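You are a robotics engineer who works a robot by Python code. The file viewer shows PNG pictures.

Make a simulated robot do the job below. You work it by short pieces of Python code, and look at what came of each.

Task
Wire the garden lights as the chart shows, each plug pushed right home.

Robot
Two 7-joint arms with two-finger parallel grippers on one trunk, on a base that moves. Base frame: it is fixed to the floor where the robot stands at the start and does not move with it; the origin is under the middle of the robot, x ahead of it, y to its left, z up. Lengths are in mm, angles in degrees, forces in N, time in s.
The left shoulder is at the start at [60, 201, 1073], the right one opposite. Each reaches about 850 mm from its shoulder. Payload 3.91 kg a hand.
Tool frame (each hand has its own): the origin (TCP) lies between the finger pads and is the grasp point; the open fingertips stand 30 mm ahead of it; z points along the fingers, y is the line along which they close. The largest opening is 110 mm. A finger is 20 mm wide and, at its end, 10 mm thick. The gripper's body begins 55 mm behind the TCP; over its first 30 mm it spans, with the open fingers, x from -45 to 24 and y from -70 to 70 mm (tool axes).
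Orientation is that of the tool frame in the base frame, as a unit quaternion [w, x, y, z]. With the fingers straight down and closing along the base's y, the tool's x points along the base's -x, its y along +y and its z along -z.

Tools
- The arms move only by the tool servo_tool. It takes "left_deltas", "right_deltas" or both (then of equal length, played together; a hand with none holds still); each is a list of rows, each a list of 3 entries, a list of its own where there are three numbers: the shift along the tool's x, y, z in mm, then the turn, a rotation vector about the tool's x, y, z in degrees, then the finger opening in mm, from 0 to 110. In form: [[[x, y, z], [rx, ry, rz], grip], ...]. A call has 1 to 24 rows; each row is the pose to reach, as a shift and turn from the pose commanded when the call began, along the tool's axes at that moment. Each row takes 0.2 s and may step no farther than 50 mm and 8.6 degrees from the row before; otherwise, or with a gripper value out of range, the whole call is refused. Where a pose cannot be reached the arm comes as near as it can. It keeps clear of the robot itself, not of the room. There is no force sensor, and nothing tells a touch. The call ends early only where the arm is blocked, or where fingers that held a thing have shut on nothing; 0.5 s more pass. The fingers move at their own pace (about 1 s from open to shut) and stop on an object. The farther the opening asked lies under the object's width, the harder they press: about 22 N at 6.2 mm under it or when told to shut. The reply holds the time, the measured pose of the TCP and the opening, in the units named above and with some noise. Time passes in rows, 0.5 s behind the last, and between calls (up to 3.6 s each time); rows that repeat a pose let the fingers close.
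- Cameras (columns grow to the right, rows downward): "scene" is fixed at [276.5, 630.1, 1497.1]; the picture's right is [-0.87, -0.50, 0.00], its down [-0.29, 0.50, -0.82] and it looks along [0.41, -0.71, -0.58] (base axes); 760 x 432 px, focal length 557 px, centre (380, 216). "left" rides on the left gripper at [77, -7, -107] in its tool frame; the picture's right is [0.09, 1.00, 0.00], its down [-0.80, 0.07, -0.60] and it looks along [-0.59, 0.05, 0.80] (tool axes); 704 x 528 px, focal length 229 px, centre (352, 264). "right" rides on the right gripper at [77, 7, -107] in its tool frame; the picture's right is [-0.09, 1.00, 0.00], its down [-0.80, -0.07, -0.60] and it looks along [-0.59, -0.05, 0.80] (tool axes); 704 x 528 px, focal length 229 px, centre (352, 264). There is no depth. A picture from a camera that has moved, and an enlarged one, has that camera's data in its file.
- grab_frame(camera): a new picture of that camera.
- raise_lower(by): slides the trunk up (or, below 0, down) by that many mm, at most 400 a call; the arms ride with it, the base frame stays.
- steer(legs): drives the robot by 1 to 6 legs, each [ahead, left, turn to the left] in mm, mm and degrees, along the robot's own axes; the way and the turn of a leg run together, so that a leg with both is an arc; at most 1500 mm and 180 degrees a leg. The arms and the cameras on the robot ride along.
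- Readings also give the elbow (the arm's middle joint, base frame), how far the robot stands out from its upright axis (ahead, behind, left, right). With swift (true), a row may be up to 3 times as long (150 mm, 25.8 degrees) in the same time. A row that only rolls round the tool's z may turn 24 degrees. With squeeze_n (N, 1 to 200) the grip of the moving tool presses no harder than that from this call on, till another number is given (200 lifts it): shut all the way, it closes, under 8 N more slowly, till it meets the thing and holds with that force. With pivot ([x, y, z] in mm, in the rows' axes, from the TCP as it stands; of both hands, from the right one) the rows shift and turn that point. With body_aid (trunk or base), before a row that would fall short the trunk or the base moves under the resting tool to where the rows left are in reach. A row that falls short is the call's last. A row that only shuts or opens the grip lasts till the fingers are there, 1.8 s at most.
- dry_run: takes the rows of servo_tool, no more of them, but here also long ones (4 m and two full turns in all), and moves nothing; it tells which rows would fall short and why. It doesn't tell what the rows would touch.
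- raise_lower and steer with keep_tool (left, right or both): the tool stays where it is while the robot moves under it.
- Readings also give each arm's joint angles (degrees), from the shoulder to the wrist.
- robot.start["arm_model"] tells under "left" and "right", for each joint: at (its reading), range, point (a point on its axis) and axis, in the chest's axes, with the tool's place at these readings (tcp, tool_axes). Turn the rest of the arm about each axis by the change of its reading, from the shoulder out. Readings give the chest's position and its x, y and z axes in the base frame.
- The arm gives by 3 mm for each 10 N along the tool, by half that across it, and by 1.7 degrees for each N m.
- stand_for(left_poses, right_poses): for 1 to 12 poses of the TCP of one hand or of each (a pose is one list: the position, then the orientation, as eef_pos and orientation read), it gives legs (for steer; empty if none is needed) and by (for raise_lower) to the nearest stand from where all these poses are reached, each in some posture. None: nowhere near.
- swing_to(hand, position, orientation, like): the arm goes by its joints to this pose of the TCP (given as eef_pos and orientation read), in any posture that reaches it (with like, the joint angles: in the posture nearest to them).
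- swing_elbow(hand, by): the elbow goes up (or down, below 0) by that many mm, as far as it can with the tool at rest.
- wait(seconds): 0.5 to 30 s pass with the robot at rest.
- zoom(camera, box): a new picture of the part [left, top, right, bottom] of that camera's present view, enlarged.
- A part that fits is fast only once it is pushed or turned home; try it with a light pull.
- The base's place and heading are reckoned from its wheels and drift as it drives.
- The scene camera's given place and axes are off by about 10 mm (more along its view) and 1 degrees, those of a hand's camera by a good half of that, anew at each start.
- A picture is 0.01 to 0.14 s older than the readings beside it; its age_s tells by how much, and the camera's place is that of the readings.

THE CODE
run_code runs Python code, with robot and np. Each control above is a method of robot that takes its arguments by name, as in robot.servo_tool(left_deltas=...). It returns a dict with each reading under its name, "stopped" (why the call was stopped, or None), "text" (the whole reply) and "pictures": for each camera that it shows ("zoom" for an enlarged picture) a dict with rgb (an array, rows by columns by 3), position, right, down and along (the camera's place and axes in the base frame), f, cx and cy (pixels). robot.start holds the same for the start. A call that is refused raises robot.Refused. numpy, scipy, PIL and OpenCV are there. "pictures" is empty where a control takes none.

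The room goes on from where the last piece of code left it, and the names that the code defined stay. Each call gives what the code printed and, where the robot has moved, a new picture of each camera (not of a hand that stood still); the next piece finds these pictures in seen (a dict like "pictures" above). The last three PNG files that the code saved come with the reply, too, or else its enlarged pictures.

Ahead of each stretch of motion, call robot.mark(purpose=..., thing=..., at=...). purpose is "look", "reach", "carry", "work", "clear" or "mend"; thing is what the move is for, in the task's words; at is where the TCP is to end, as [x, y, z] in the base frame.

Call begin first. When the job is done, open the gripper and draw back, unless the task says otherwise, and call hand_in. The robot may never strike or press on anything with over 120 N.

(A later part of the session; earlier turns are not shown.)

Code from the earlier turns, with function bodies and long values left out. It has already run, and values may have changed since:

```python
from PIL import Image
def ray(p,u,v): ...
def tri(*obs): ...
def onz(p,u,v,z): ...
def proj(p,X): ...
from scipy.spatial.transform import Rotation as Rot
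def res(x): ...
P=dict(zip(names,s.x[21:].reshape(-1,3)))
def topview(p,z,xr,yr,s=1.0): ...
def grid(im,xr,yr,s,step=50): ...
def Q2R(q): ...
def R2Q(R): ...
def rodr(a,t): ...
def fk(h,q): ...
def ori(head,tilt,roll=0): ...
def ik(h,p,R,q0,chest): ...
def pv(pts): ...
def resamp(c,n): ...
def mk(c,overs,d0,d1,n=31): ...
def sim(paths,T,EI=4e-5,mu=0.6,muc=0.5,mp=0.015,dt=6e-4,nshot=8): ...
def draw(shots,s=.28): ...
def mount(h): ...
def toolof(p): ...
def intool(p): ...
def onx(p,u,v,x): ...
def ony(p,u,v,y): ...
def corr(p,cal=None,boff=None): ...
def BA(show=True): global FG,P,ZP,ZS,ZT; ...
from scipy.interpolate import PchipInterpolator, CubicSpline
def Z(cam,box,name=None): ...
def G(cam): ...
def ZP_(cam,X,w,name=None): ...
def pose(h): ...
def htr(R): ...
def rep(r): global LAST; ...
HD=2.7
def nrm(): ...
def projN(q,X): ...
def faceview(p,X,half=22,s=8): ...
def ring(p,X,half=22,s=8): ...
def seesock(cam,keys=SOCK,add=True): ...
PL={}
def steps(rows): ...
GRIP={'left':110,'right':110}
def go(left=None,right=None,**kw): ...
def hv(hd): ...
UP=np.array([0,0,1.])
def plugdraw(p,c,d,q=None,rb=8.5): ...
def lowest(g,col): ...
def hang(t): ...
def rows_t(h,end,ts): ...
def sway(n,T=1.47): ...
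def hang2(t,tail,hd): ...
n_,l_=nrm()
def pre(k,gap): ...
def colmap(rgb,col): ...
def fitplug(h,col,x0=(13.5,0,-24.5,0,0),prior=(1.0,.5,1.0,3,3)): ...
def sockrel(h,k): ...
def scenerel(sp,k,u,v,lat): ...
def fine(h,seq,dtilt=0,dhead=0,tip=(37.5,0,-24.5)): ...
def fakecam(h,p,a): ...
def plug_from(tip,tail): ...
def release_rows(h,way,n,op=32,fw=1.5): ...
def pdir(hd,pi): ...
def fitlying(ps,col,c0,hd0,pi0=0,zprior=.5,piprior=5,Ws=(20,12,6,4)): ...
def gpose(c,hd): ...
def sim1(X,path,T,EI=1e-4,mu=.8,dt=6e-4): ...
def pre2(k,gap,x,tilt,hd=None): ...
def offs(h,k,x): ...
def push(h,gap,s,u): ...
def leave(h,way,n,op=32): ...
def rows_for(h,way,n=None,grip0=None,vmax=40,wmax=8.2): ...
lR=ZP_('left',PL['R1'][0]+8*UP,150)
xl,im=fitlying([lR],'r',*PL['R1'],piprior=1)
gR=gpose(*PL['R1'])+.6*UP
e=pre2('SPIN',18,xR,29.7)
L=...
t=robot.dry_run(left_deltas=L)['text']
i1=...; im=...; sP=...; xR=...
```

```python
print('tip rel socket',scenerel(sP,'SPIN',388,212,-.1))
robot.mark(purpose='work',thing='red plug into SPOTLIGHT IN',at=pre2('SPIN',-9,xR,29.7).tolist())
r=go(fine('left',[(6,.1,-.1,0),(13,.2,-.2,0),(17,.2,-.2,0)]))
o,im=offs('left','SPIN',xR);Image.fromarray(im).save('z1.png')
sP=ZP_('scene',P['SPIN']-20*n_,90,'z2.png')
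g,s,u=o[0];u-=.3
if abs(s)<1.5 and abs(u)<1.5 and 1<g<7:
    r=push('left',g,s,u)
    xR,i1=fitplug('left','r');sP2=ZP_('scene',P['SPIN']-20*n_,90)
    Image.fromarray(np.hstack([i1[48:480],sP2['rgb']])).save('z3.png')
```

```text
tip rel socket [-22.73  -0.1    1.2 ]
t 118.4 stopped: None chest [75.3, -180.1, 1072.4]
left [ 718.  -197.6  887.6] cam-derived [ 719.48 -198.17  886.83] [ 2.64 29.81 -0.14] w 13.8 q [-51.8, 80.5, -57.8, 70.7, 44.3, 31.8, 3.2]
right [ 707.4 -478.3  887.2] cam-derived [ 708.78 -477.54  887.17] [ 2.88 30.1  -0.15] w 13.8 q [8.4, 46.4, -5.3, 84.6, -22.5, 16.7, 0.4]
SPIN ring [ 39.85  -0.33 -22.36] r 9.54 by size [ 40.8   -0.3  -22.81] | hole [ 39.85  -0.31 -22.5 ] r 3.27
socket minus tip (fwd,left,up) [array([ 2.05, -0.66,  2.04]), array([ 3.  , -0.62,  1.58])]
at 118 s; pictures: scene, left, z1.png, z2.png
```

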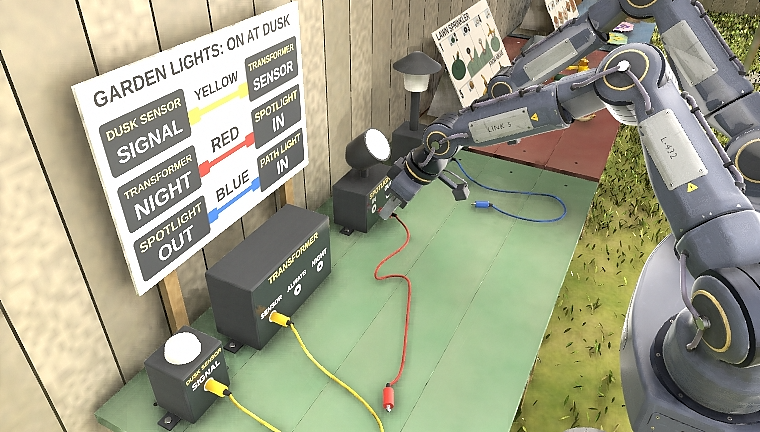

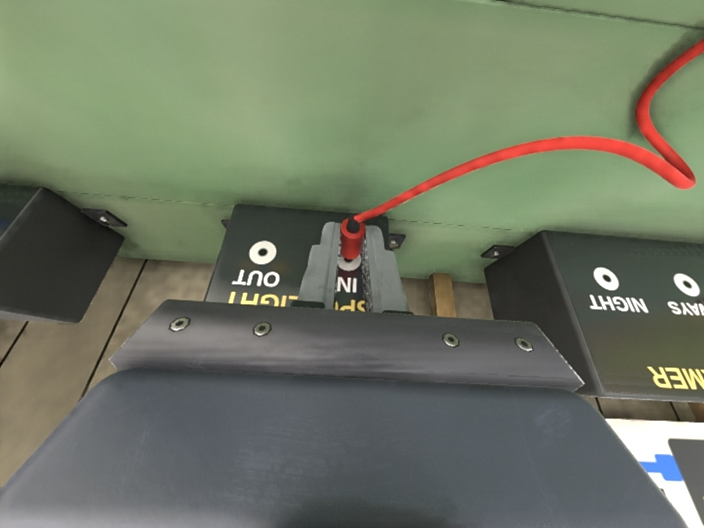

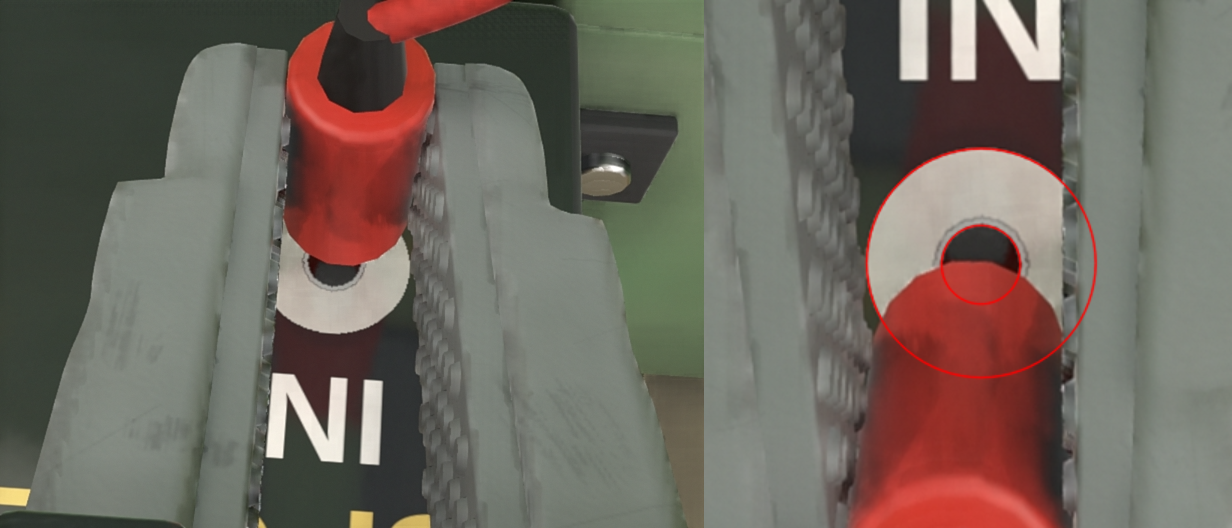

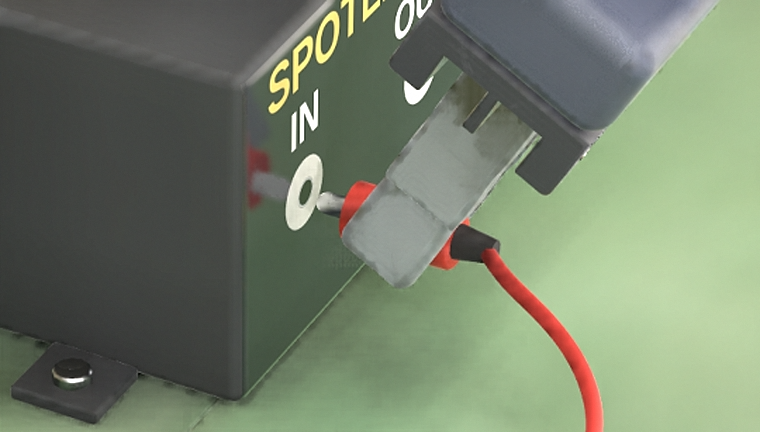

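```python
print('tip rel socket',scenerel(sP,'SPIN',318,200,.65))
r=push('left',2.8,-.6,1.5)
xR,i1=fitplug('left','r');sP2=ZP_('scene',P['SPIN']-20*n_,90)
Image.fromarray(np.hstack([i1[48:480],sP2['rgb']])).save('z1.png')
sR=Z('scene',[320,365,437,431]);x2,i2=fitlying([sR],'r',*PL['R2'],piprior=1);Image.fromarray(i2).save('z2.png')
```

```text
tip rel socket [-4.16  0.65 -0.68]
t 120.7 stopped: None chest [76.5, -179.3, 1072.7]
left [ 730.9 -197.6  889.4] cam-derived [ 730.84 -198.18  887.74] [ 2.77 30.23  0.07] w 13.8 q [-51.1, 82.1, -59.8, 67.8, 45.9, 33.6, 3.3]
right [ 708.8 -478.8  887.6] cam-derived [ 708.7  -476.77  887.02] [ 2.88 30.12 -0.19] w 13.8 q [8.4, 46.2, -5.3, 84.8, -22.5, 16.6, 0.4]
left plug centre (fwd,left,up), yaw, pitch [ 14.09   0.03 -24.52   0.25  -0.22] tip [ 37.59   0.13 -24.61] rms px 0.7898442309844631
lying fit [520.6  170.25 826.67 118.86  -0.02] rms 1.434668848852525
at 121 s; pictures: scene, left, z1.png, z2.png
```

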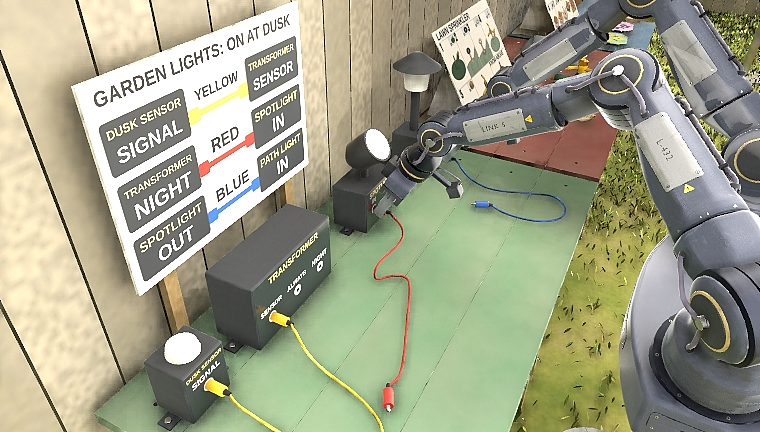

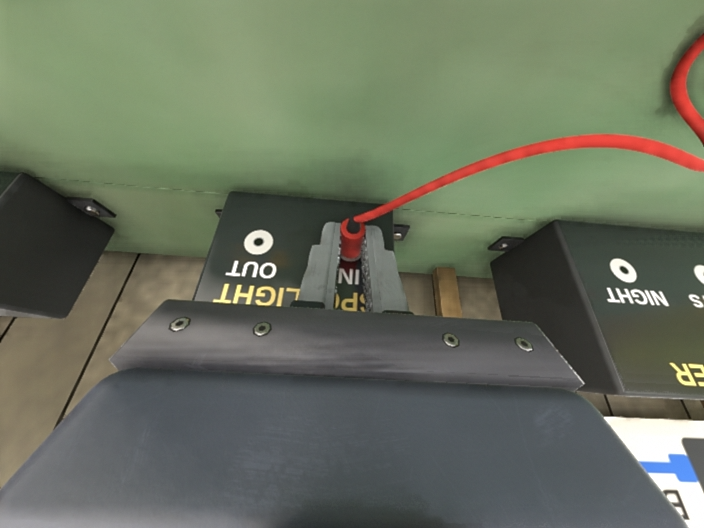

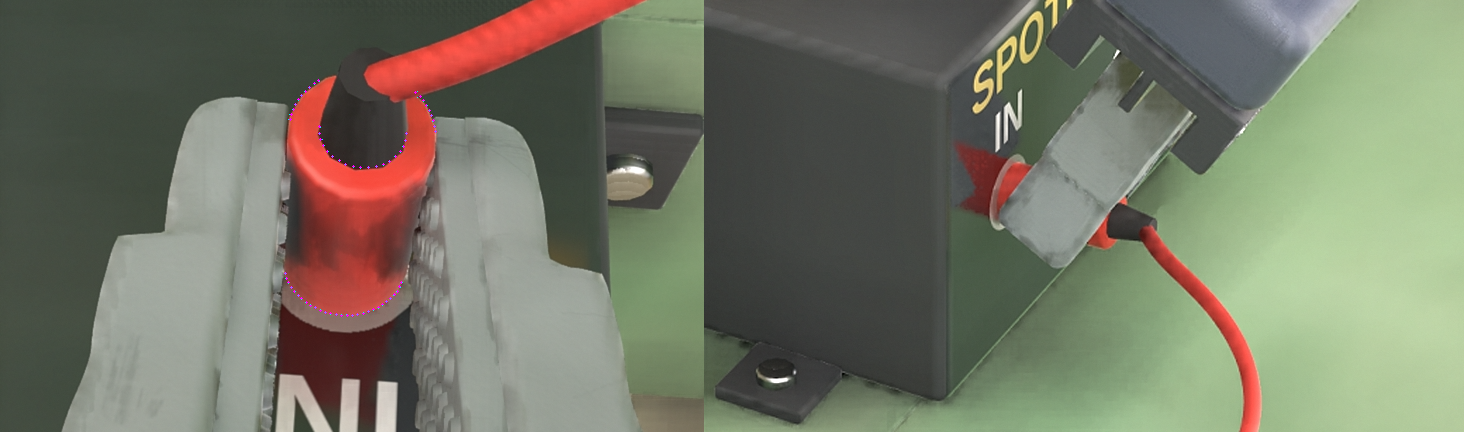

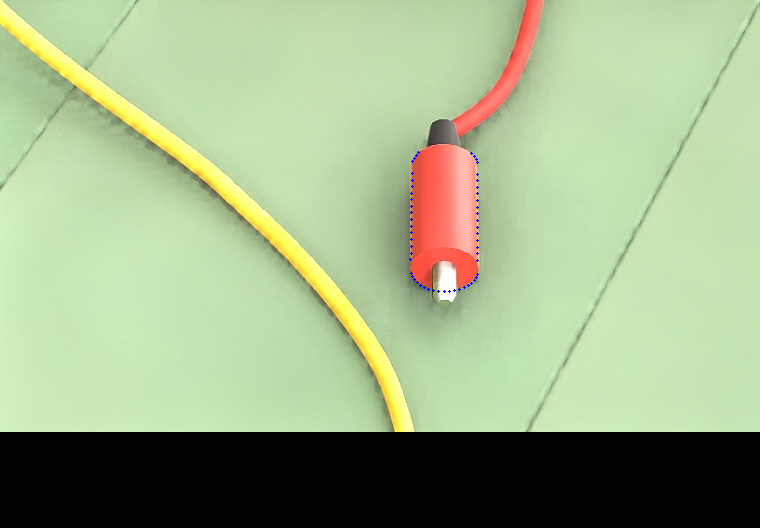

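```python
print('arch',tri((corr(G('scene')),375,274),(fakecam('left',[719.48,-198.17,886.83],(2.64,29.81,-.14)),692,184)))
PL['R2']=(x2[:3]+[.8,-1.2,0],x2[3]);gR=gpose(*PL['R2'])
L=leave('left',[([675,-135,975],(22,30),30),([595,30,985],(72,30),30),(gR+88*UP+[10,-22,0],(PL['R2'][1]-8,30),30),(gR+50*UP,(PL['R2'][1],30),30)],None,op=30)
print(len(L),steps(L));t=robot.dry_run(left_deltas=L)['text'];print(t)
if t.startswith('every'):
    robot.mark(purpose='clear',thing='red plug in SPOTLIGHT IN',at=[720,-198,918])
    r=go([[[0,0,0],[0,0,0],30]])
    robot.mark(purpose='reach',thing='second red plug',at=gR.tolist())
    r=go(L)
    lR=ZP_('left',PL['R2'][0]+8*UP,150);xl,im=fitlying([lR],'r',*PL['R2'],piprior=1);Image.fromarray(im).save('z1.png')
    sP=ZP_('scene',P['SPIN']-15*n_,100,'z2.png')
```

```text
arch (array([667.19, -37.88, 847.32]), [3.0, 3.0])
18 (np.float64(37.8), np.float64(7.9))
every row is in reach
t 121.4 stopped: None chest [75.2, -180.8, 1072.4]
left [ 726.1 -199.2  890.3] cam-derived [ 726.02 -199.43  888.81] [ 2.76 29.49  0.39] w 29.9 q [-51.4, 82.2, -60.1, 67.5, 45.5, 34.7, 3.8]
right [ 707.3 -478.6  887.5] cam-derived [ 707.02 -479.62  886.83] [ 2.85 30.03 -0.17] w 13.8 q [8.4, 46.4, -5.3, 84.6, -22.5, 16.7, 0.4]
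t 125.4 stopped: None chest [74.6, -178.6, 1073.0]
left [525.5 158.4 904.6] cam-derived [524.52 157.95 903.51] [118.6   30.42   0.67] w 29.9 q [-39.5, 87.8, -92.3, 94.0, 45.4, 65.8, 75.3]
right [ 707.4 -478.2  887.8] cam-derived [ 707.04 -479.33  887.19] [ 2.85 30.06 -0.19] w 13.8 q [8.4, 46.4, -5.3, 84.6, -22.5, 16.7, 0.3]
lying fit [520.93 168.03 826.68 119.61   0.54] rms 0.9817474604537891
at 125 s; pictures: scene, left, z1.png, z2.png
```

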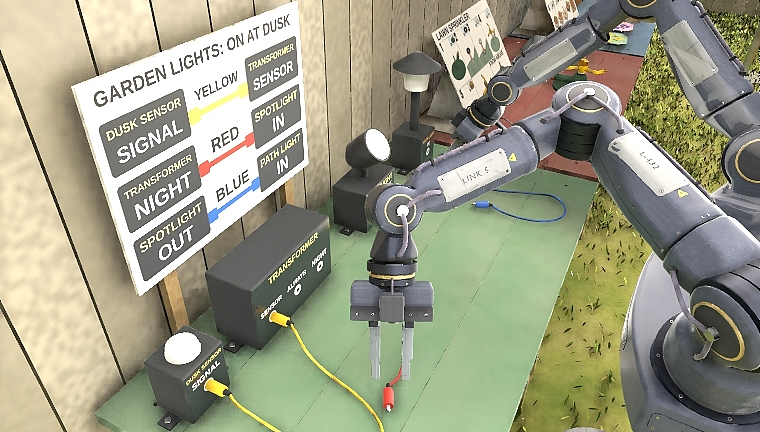

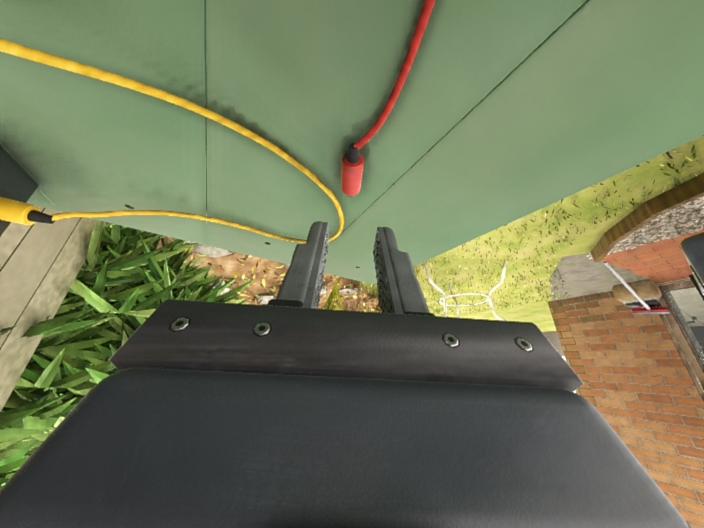

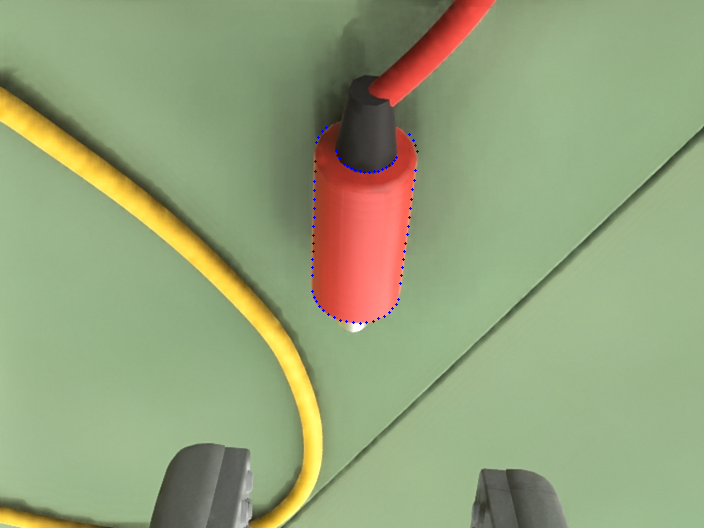

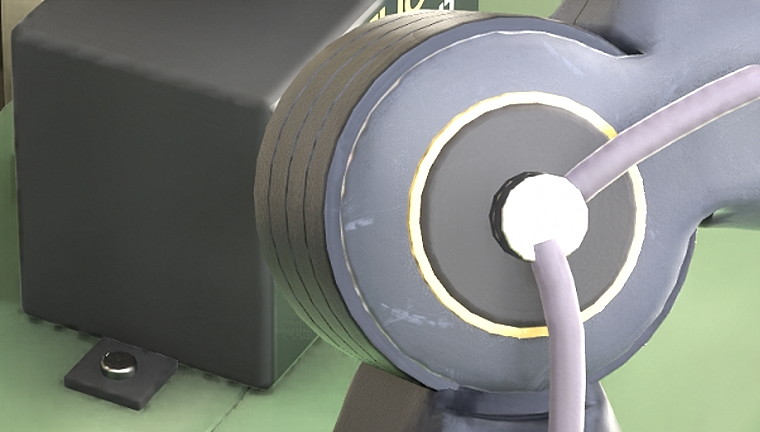

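```python
PL['R2']=(xl[:3],xl[3]);gR=gpose(*PL['R2'])+1.0*UP;print(gR)
L=rows_for('left',[(gR+24*UP,(PL['R2'][1],30),27),(gR,(PL['R2'][1],30),26)],5);print(steps(L))
L.append([L[-1][0],L[-1][1],0])
robot.mark(purpose='reach',thing='second red plug',at=gR.tolist())
r=go(L)
xR,i1=fitplug('left','r');Image.fromarray(i1).save('z3.png')
if 12.5<r['left_gripper_width']<15 and abs(xR[4])<5 and abs(xR[2]+24.5)<2:
    e=pre2('NIGHT',18,xR,29.7);print(e)
    L=rows_for('left',[([533,145,885],(116,30),0),([575,70,925],(65,30),0),([635,22,912],(20,30),0),(e-14*n_+[0,2,3],(HD+1,29.7),0),(e,(HD,29.7),0)])
    print(len(L),steps(L));t=robot.dry_run(left_deltas=L)['text'];print(t)
    if t.startswith('every'):
        robot.mark(purpose='carry',thing='second red plug to TRANSFORMER NIGHT',at=e.tolist())
        r=go(L)
        xR,i1=fitplug('left','r');o,im=offs('left','NIGHT',xR);Image.fromarray(im).save('z1.png')
        sP=ZP_('scene',P['NIGHT']-20*n_,90,'z2.png')
```

```text
[527.6 156.3 852. ]
(np.float64(16.2), np.float64(0.7))
t 127.5 stopped: None chest [74.6, -178.6, 1073.2]
left [529.7 154.  852.8] cam-derived [529.5  154.23 853.3 ] [119.68  29.9   -0.27] w 13.4 q [-37.1, 92.3, -88.1, 92.8, 49.9, 62.1, 78.4]
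right [ 707.5 -478.2  887.8] cam-derived [ 707.24 -479.33  887.18] [ 2.85 30.06 -0.19] w 13.8 q [8.4, 46.4, -5.3, 84.6, -22.5, 16.7, 0.3]
left plug centre (fwd,left,up), yaw, pitch [ 17.65   0.13 -27.17   0.     1.75] tip [ 41.14   0.13 -26.45] rms px 0.7797010215066642
at 128 s; pictures: scene, left, z3.png
```

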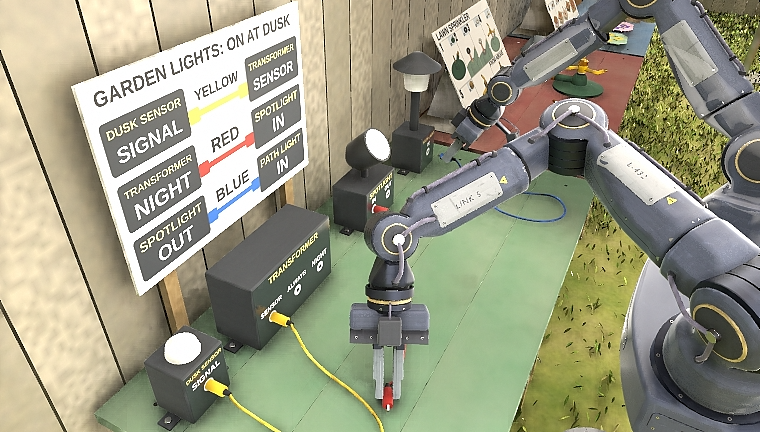

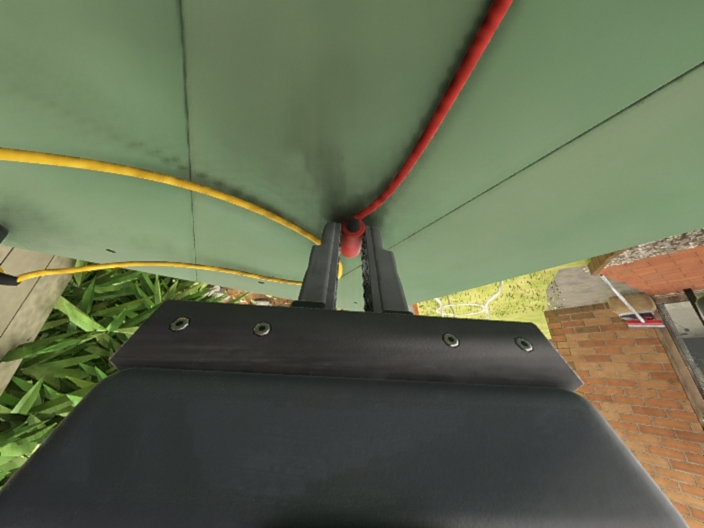

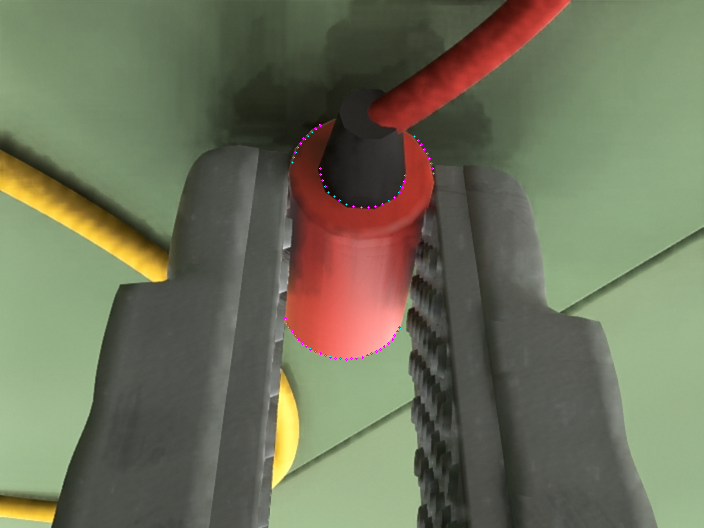

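```python
XR0=(16.5,0,-26.8,0,1)
e=pre2('NIGHT',18,xR,29.7)+.8*UP;print(e)
L=rows_for('left',[([535,143,885],(116,30),0),([575,70,925],(65,30),0),([632,22,914],(20,30),0),(e-14*n_+[0,2,2],(HD+1,29.7),0),(e,(HD,29.7),0)])
print(len(L),steps(L));t=robot.dry_run(left_deltas=L)['text'];print(t)
if t.startswith('every'):
    robot.mark(purpose='carry',thing='second red plug to TRANSFORMER NIGHT',at=e.tolist())
    r=go(L)
    xR,i1=fitplug('left','r',x0=XR0);o,im=offs('left','NIGHT',xR);Image.fromarray(im).save('z1.png')
    sP=ZP_('scene',P['NIGHT']-20*n_,90,'z2.png')
```

```text
[690.33   9.08 892.27]
17 (np.float64(27.1), np.float64(8.1))
every row is in reach
t 131.3 stopped: None chest [74.6, -178.5, 1073.5]
left [687.8   8.9 894.3] cam-derived [687.95   9.63 893.06] [ 2.78 29.82 -0.02] w 13.4 q [-29.3, 55.5, -41.5, 92.0, 38.5, 14.3, -26.7]
right [ 706.6 -478.5  889.1] cam-derived [ 708.29 -479.33  887.49] [ 2.87 30.1  -0.24] w 13.8 q [8.4, 46.4, -5.3, 84.7, -22.5, 16.6, 0.3]
left plug centre (fwd,left,up), yaw, pitch [ 17.14   0.05 -27.13   0.18   1.34] tip [ 40.63   0.12 -26.58] rms px 1.017274964413998
NIGHT ring [ 61.13  -0.87 -29.06] r 9.7 by size [ 59.24  -0.93 -28.19] | hole [ 61.13  -0.73 -29.3 ] r 3.25
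socket minus tip (fwd,left,up) [array([20.79, -0.96, -2.14]), array([18.91, -1.02, -1.27])]
at 131 s; pictures: scene, left, z1.png, z2.png
```

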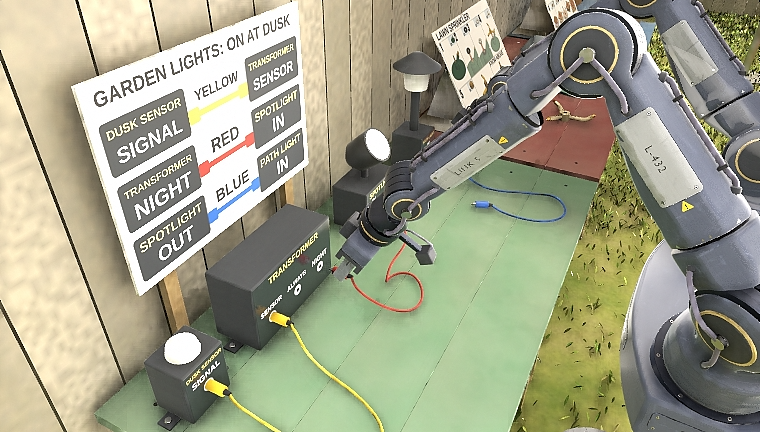

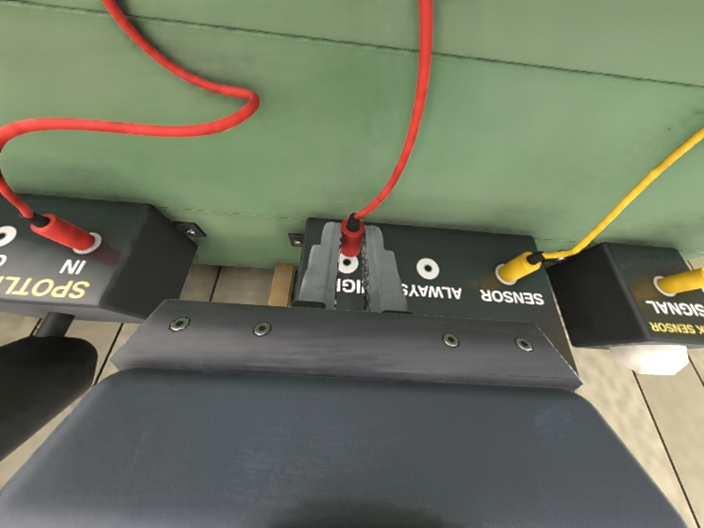

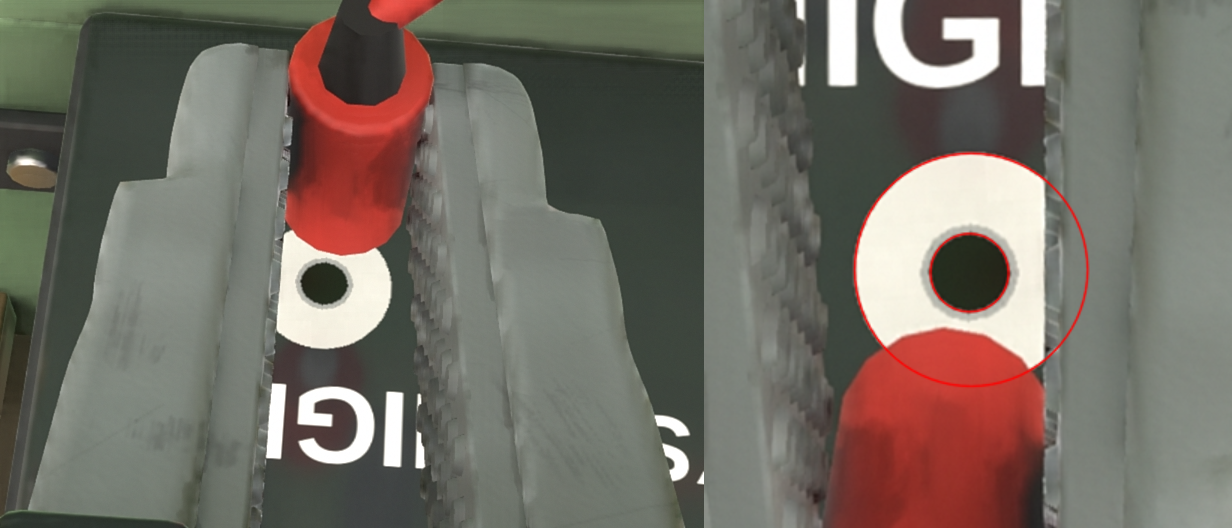

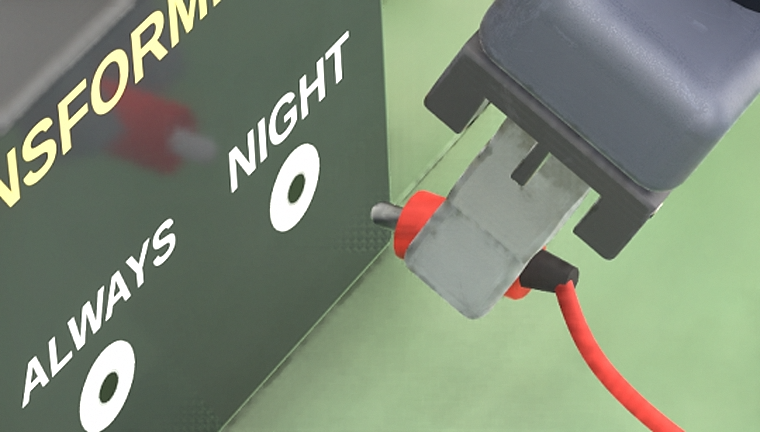

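```python
print('tip rel socket',scenerel(sP,'NIGHT',374,211,1.0))
robot.mark(purpose='work',thing='red plug into TRANSFORMER NIGHT',at=pre2('NIGHT',-9,xR,29.7).tolist())
r=go(fine('left',[(5,-.2,-.1,0),(11,-.3,-.1,0),(15,-.3,-.1,0)]))
o,im=offs('left','NIGHT',xR);Image.fromarray(im).save('z1.png')
sP=ZP_('scene',P['NIGHT']-20*n_,90,'z2.png')
g,s,u=o[0];u-=.2
if abs(s)<1.5 and abs(u)<1.5 and 1<g<7:
    r=push('left',g+.3,s,u)
    xR,i1=fitplug('left','r',x0=XR0);sP2=ZP_('scene',P['NIGHT']-20*n_,90)
    Image.fromarray(np.hstack([i1[48:480],sP2['rgb']])).save('z3.png')
```

```text
tip rel socket [-20.2    1.     2.16]
t 132.2 stopped: None chest [74.8, -178.5, 1073.4]
left [705.   10.6 893.5] cam-derived [704.96  11.2  893.03] [ 2.91 29.76 -0.02] w 13.4 q [-28.7, 57.4, -42.5, 88.1, 38.2, 16.8, -25.4]
right [ 706.8 -478.5  888.7] cam-derived [ 708.46 -479.22  887.03] [ 2.87 30.08 -0.24] w 13.8 q [8.4, 46.4, -5.3, 84.6, -22.5, 16.6, 0.3]
NIGHT ring [ 44.09  -1.44 -28.27] r 9.58 by size [ 44.48  -1.43 -28.46] | hole [ 44.1   -1.05 -29.21] r 3.87
socket minus tip (fwd,left,up) [array([ 3.76, -1.54, -1.3 ]), array([ 4.14, -1.53, -1.49])]
at 132 s; pictures: scene, left, z1.png, z2.png
```

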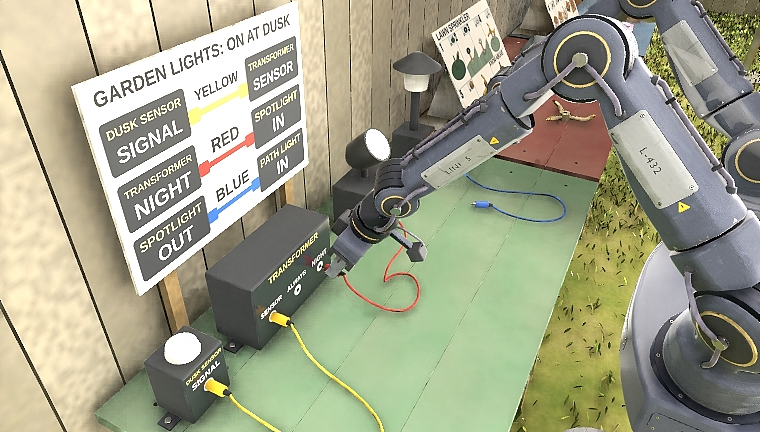

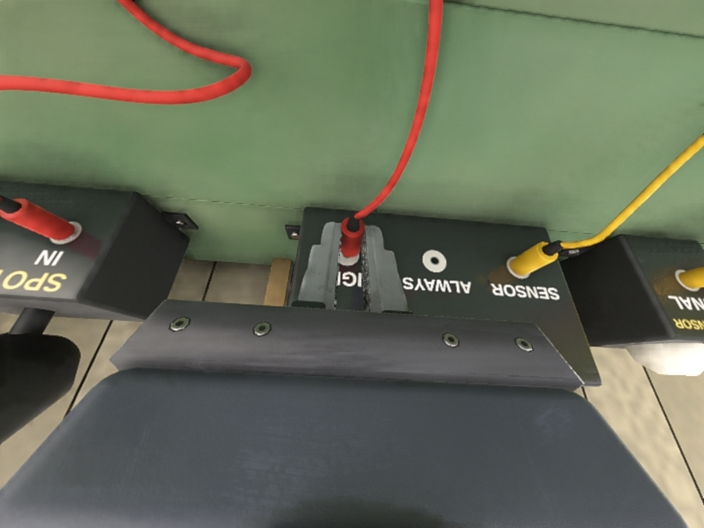

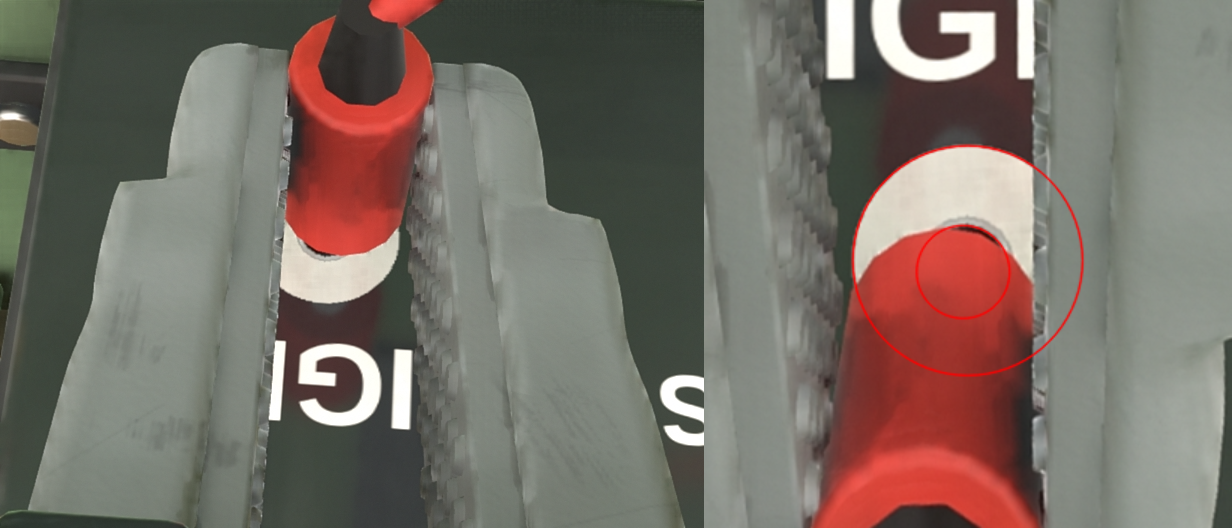

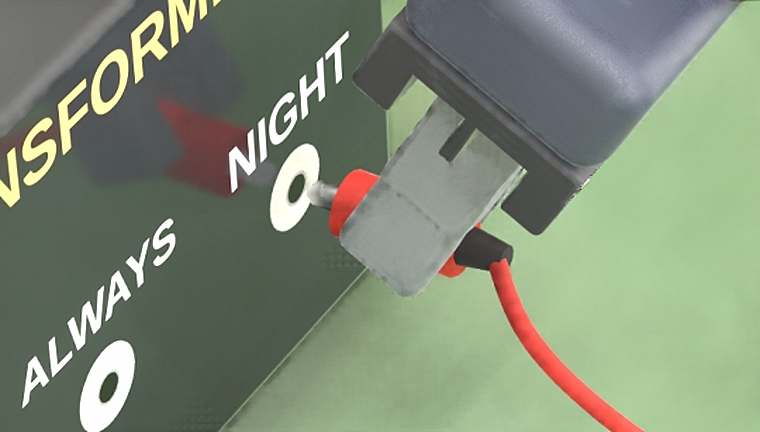

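```python
print('tip rel socket',scenerel(sP,'NIGHT',309,191,1.5))
r=push('left',4.1,-1.5,-1.6)
xR,i1=fitplug('left','r',x0=XR0);sP2=ZP_('scene',P['NIGHT']-20*n_,90)
Image.fromarray(np.hstack([i1[48:480],sP2['rgb']])).save('z1.png')
xB,i2=fitplug('right','b',x0=(14.5,0,-25.5,0,0));o,im=offs('right','PLIN',xB);Image.fromarray(im).save('z2.png')
```

```text
tip rel socket [-4.6  1.5  2. ]
t 134.2 stopped: None chest [76.1, -179.3, 1072.2]
left [718.   10.4 891.5] cam-derived [718.36   9.06 890.44] [ 2.82 30.05  0.02] w 13.4 q [-28.0, 59.2, -42.8, 84.8, 37.8, 18.3, -24.2]
right [ 706.9 -479.1  887.7] cam-derived [ 709.26 -477.93  886.8 ] [ 2.84 29.97 -0.28] w 13.8 q [8.5, 46.5, -5.3, 84.6, -22.4, 16.7, 0.3]
left plug centre (fwd,left,up), yaw, pitch [ 17.06   0.03 -27.16   0.11   1.34] tip [ 40.55   0.07 -26.61] rms px 0.6855094547194152
right plug centre (fwd,left,up), yaw, pitch [ 15.75  -0.07 -26.01  -0.14   1.59] tip [ 39.24  -0.13 -25.36] rms px 1.148456698223009
PLIN ring [ 63.43  -2.31 -22.58] r 9.56 by size [ 64.13  -2.36 -22.85] | hole [ 63.43  -2.25 -22.64] r 3.26
socket minus tip (fwd,left,up) [array([24.49, -2.11,  3.19]), array([25.19, -2.15,  2.92])]
at 134 s; pictures: scene, left, z1.png, z2.png
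```

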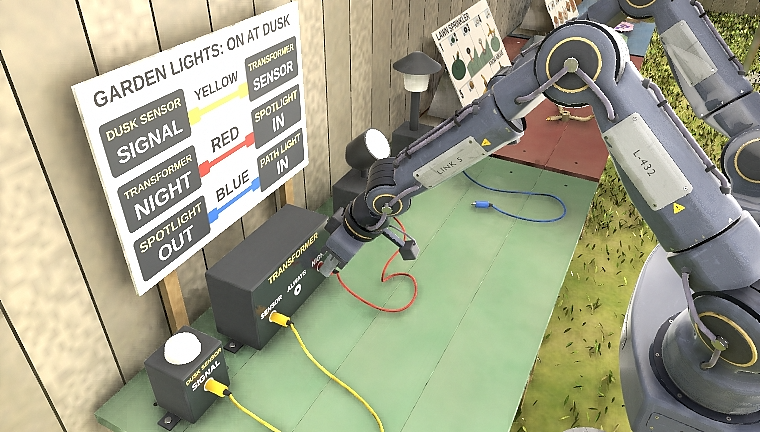

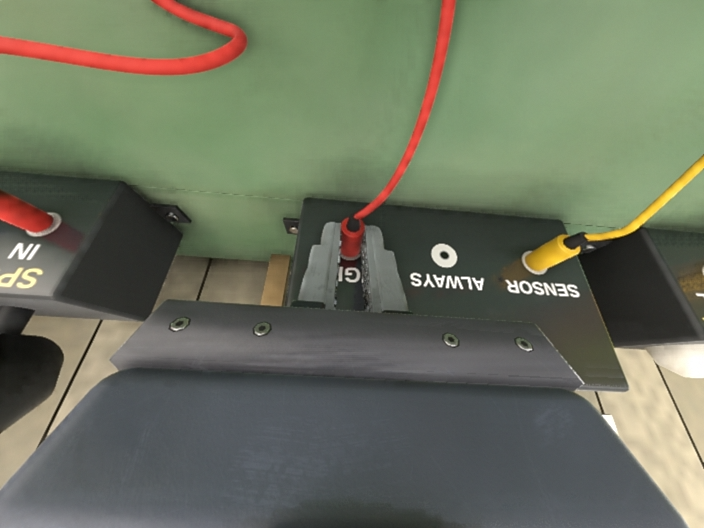

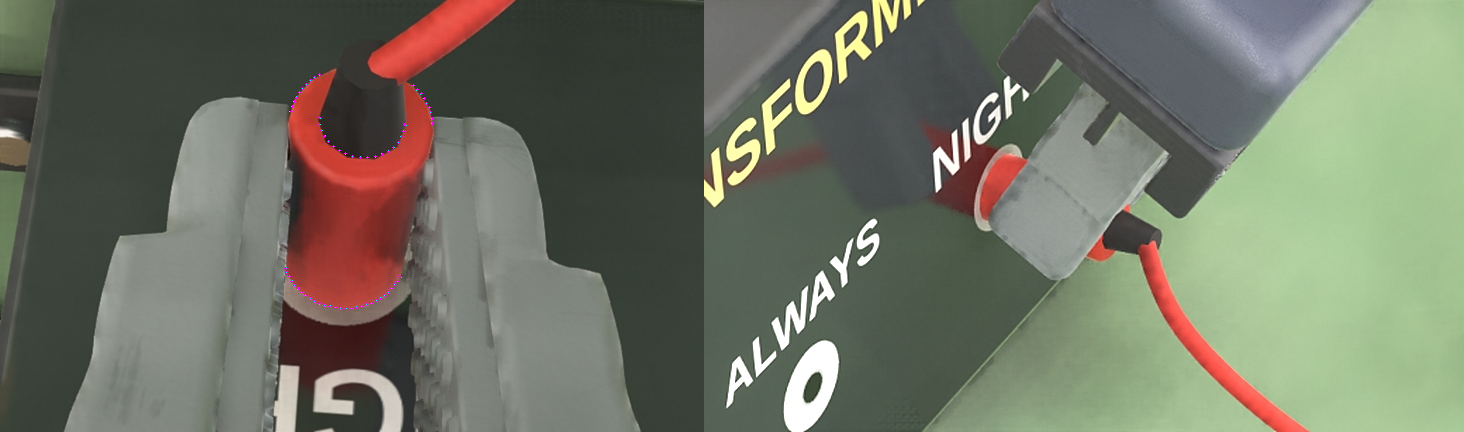

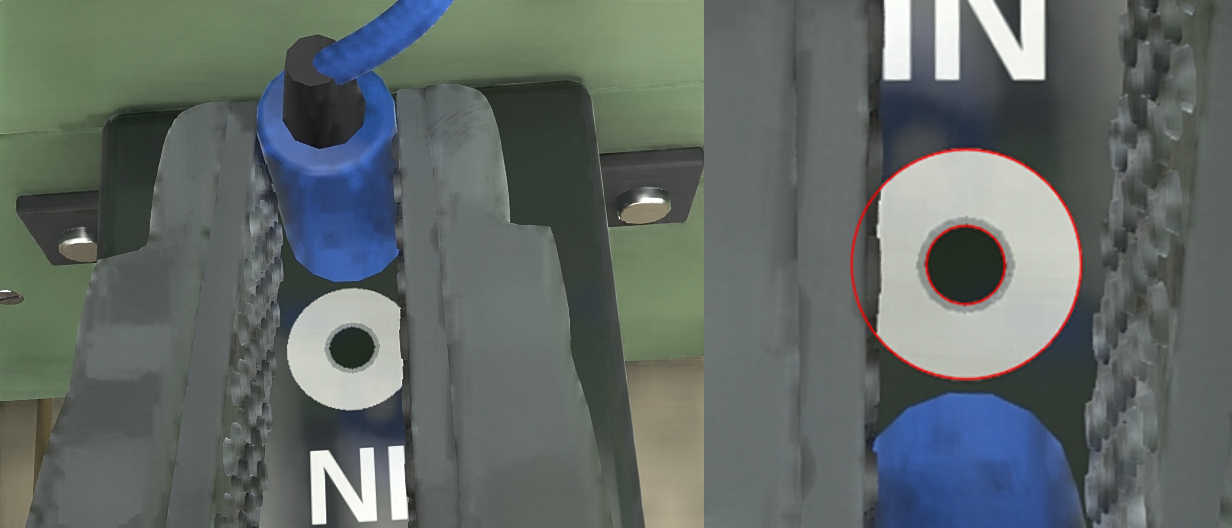

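```python
L=leave('left',[([600,20,1030],(2,24),50),([385,40,1170],(0,8),70)],None,op=30)
n=len(L);w=(1-np.cos(np.pi*np.minimum(1,np.arange(1,n+1)/(n-2))))/2
R_=fine('right',[(21*k,-1.7*k,2.7*k,0) for k in w])
print(n,steps(L));t=robot.dry_run(left_deltas=L,right_deltas=R_)['text'];print(t)
if t.startswith('every'):
    robot.mark(purpose='clear',thing='red plug in TRANSFORMER NIGHT',at=[385,40,1170])
    r=go([[[0,0,0],[0,0,0],30]])
    r=go(L,R_)
    o,im=offs('right','PLIN',xB);Image.fromarray(im).save('z1.png')
    sP=ZP_('scene',P['PLIN']-20*n_,80,'z2.png');sB_=Z('scene',[440,170,567,242],'z3.png')
```

```text
13 (np.float64(39.8), np.float64(2.8))
every row is in reach
t 135.3 stopped: None chest [74.9, -179.4, 1073.1]
left [715.2   9.3 891.7] cam-derived [715.58  10.25 890.97] [ 2.88 29.55 -0.2 ] w 30.1 q [-28.0, 59.0, -42.9, 85.0, 37.7, 18.7, -24.1]
right [ 706.7 -478.4  888.8] cam-derived [ 707.29 -477.61  886.27] [ 2.76 30.01 -0.18] w 13.8 q [8.4, 46.4, -5.3, 84.6, -22.5, 16.6, 0.3]
t 138.4 stopped: None chest [74.4, -179.3, 1072.3]
left [ 384.4   44.  1174.6] cam-derived [ 384.69   43.93 1172.36] [0.15 7.56 0.03] w 68.2 q [-112.9, 34.9, -126.3, 109.0, 10.8, 79.6, -17.6]
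right [ 726.3 -481.8  890.3] cam-derived [ 727.81 -480.52  890.63] [ 2.88 30.13 -0.25] w 13.8 q [9.3, 48.6, -3.7, 79.2, -21.9, 20.0, -0.8]
PLIN ring [ 44.96   1.24 -25.57] r 9.56 by size [ 45.69   1.2  -25.9 ] | hole [ 44.96   1.29 -25.68] r 3.28
socket minus tip (fwd,left,up) [array([6.01, 1.38, 0.2 ]), array([ 6.75,  1.35, -0.12])]
at 138 s; pictures: scene, right, left, z1.png, z2.png, z3.png
```

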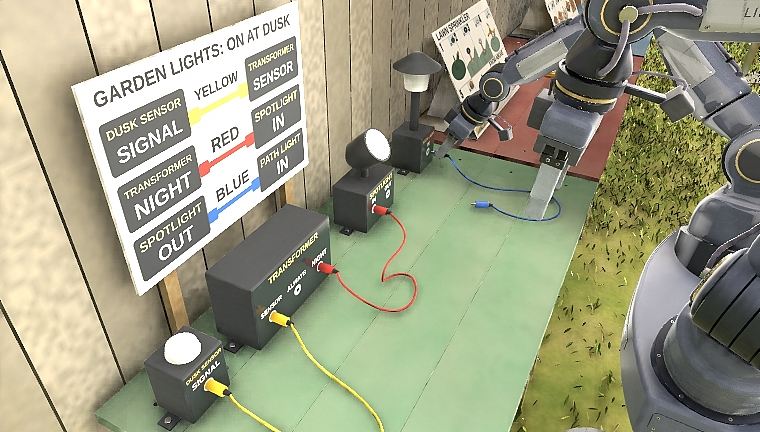

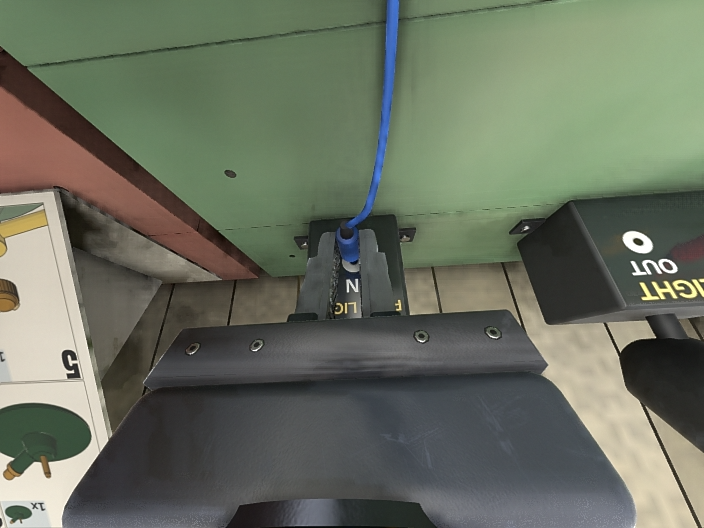

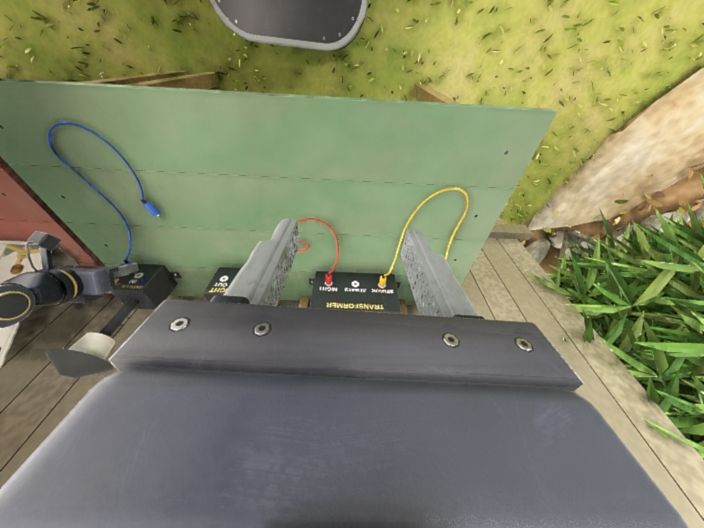

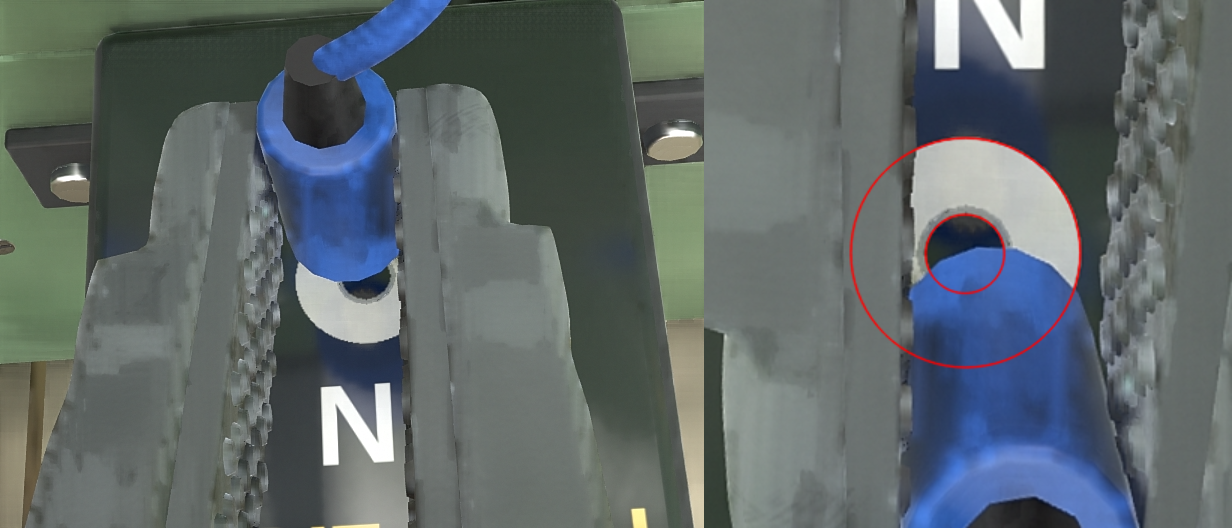

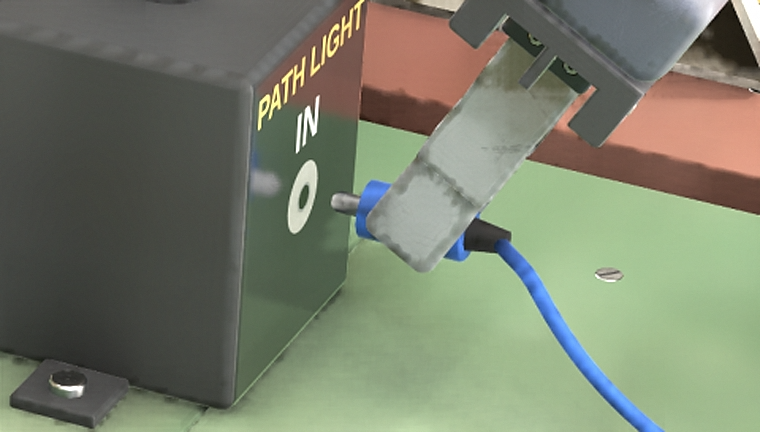

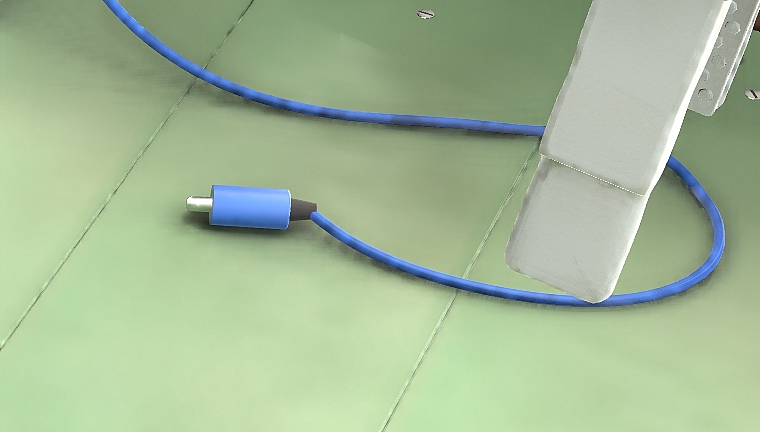

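```python
sr=scenerel(sP,'PLIN',332,201,-1.35);print('tip rel socket',sr)
if abs(sr[2])<1.5:
    robot.mark(purpose='work',thing='blue plug into PATH LIGHT IN',at=pre2('PLIN',-9,xB,30).tolist())
    r=push('right',6.6,1.35,-sr[2]*.4)
    xB,i1=fitplug('right','b',x0=(14.5,0,-25.5,0,0));sP2=ZP_('scene',P['PLIN']-20*n_,80)
    Image.fromarray(np.hstack([i1[48:480],sP2['rgb']])).save('z1.png')
    s_=Z('scene',[440,170,567,242]);c0,h0=plug_from(onz(corr(sB_),187,204,ZP),onz(corr(sB_),316,211,ZP));print(c0,h0)
    x2,i2=fitlying([s_,ZP_('left',c0,100)],'b',c0,h0);Image.fromarray(i2).save('z2.png')
```

```text
tip rel socket [-7.54 -1.35  0.01]
t 140.6 stopped: None chest [74.5, -179.3, 1072.3]
left [ 395.8   43.4 1169.4] cam-derived [ 394.38   43.18 1168.28] [ 0.11  7.66 -0.38] w 0.0 q [-110.2, 33.3, -123.2, 108.4, 10.9, 78.1, -16.9]
right [ 726.3 -481.9  890.4] cam-derived [ 727.91 -480.53  890.63] [ 2.88 30.13 -0.26] w 13.8 q [9.3, 48.6, -3.7, 79.2, -21.9, 20.0, -0.8]
right plug centre (fwd,left,up), yaw, pitch [ 15.06   0.03 -25.73  -0.03   1.28] tip [ 38.55   0.01 -25.21] rms px 1.2058518934234286
[ 590.62 -378.24  826.67] 24.595606260217224
lying fit [ 592.94 -386.15  821.87   24.85   -0.88] rms 2.249570024834694
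at 141 s; pictures: scene, left, z1.png, z2.png
```

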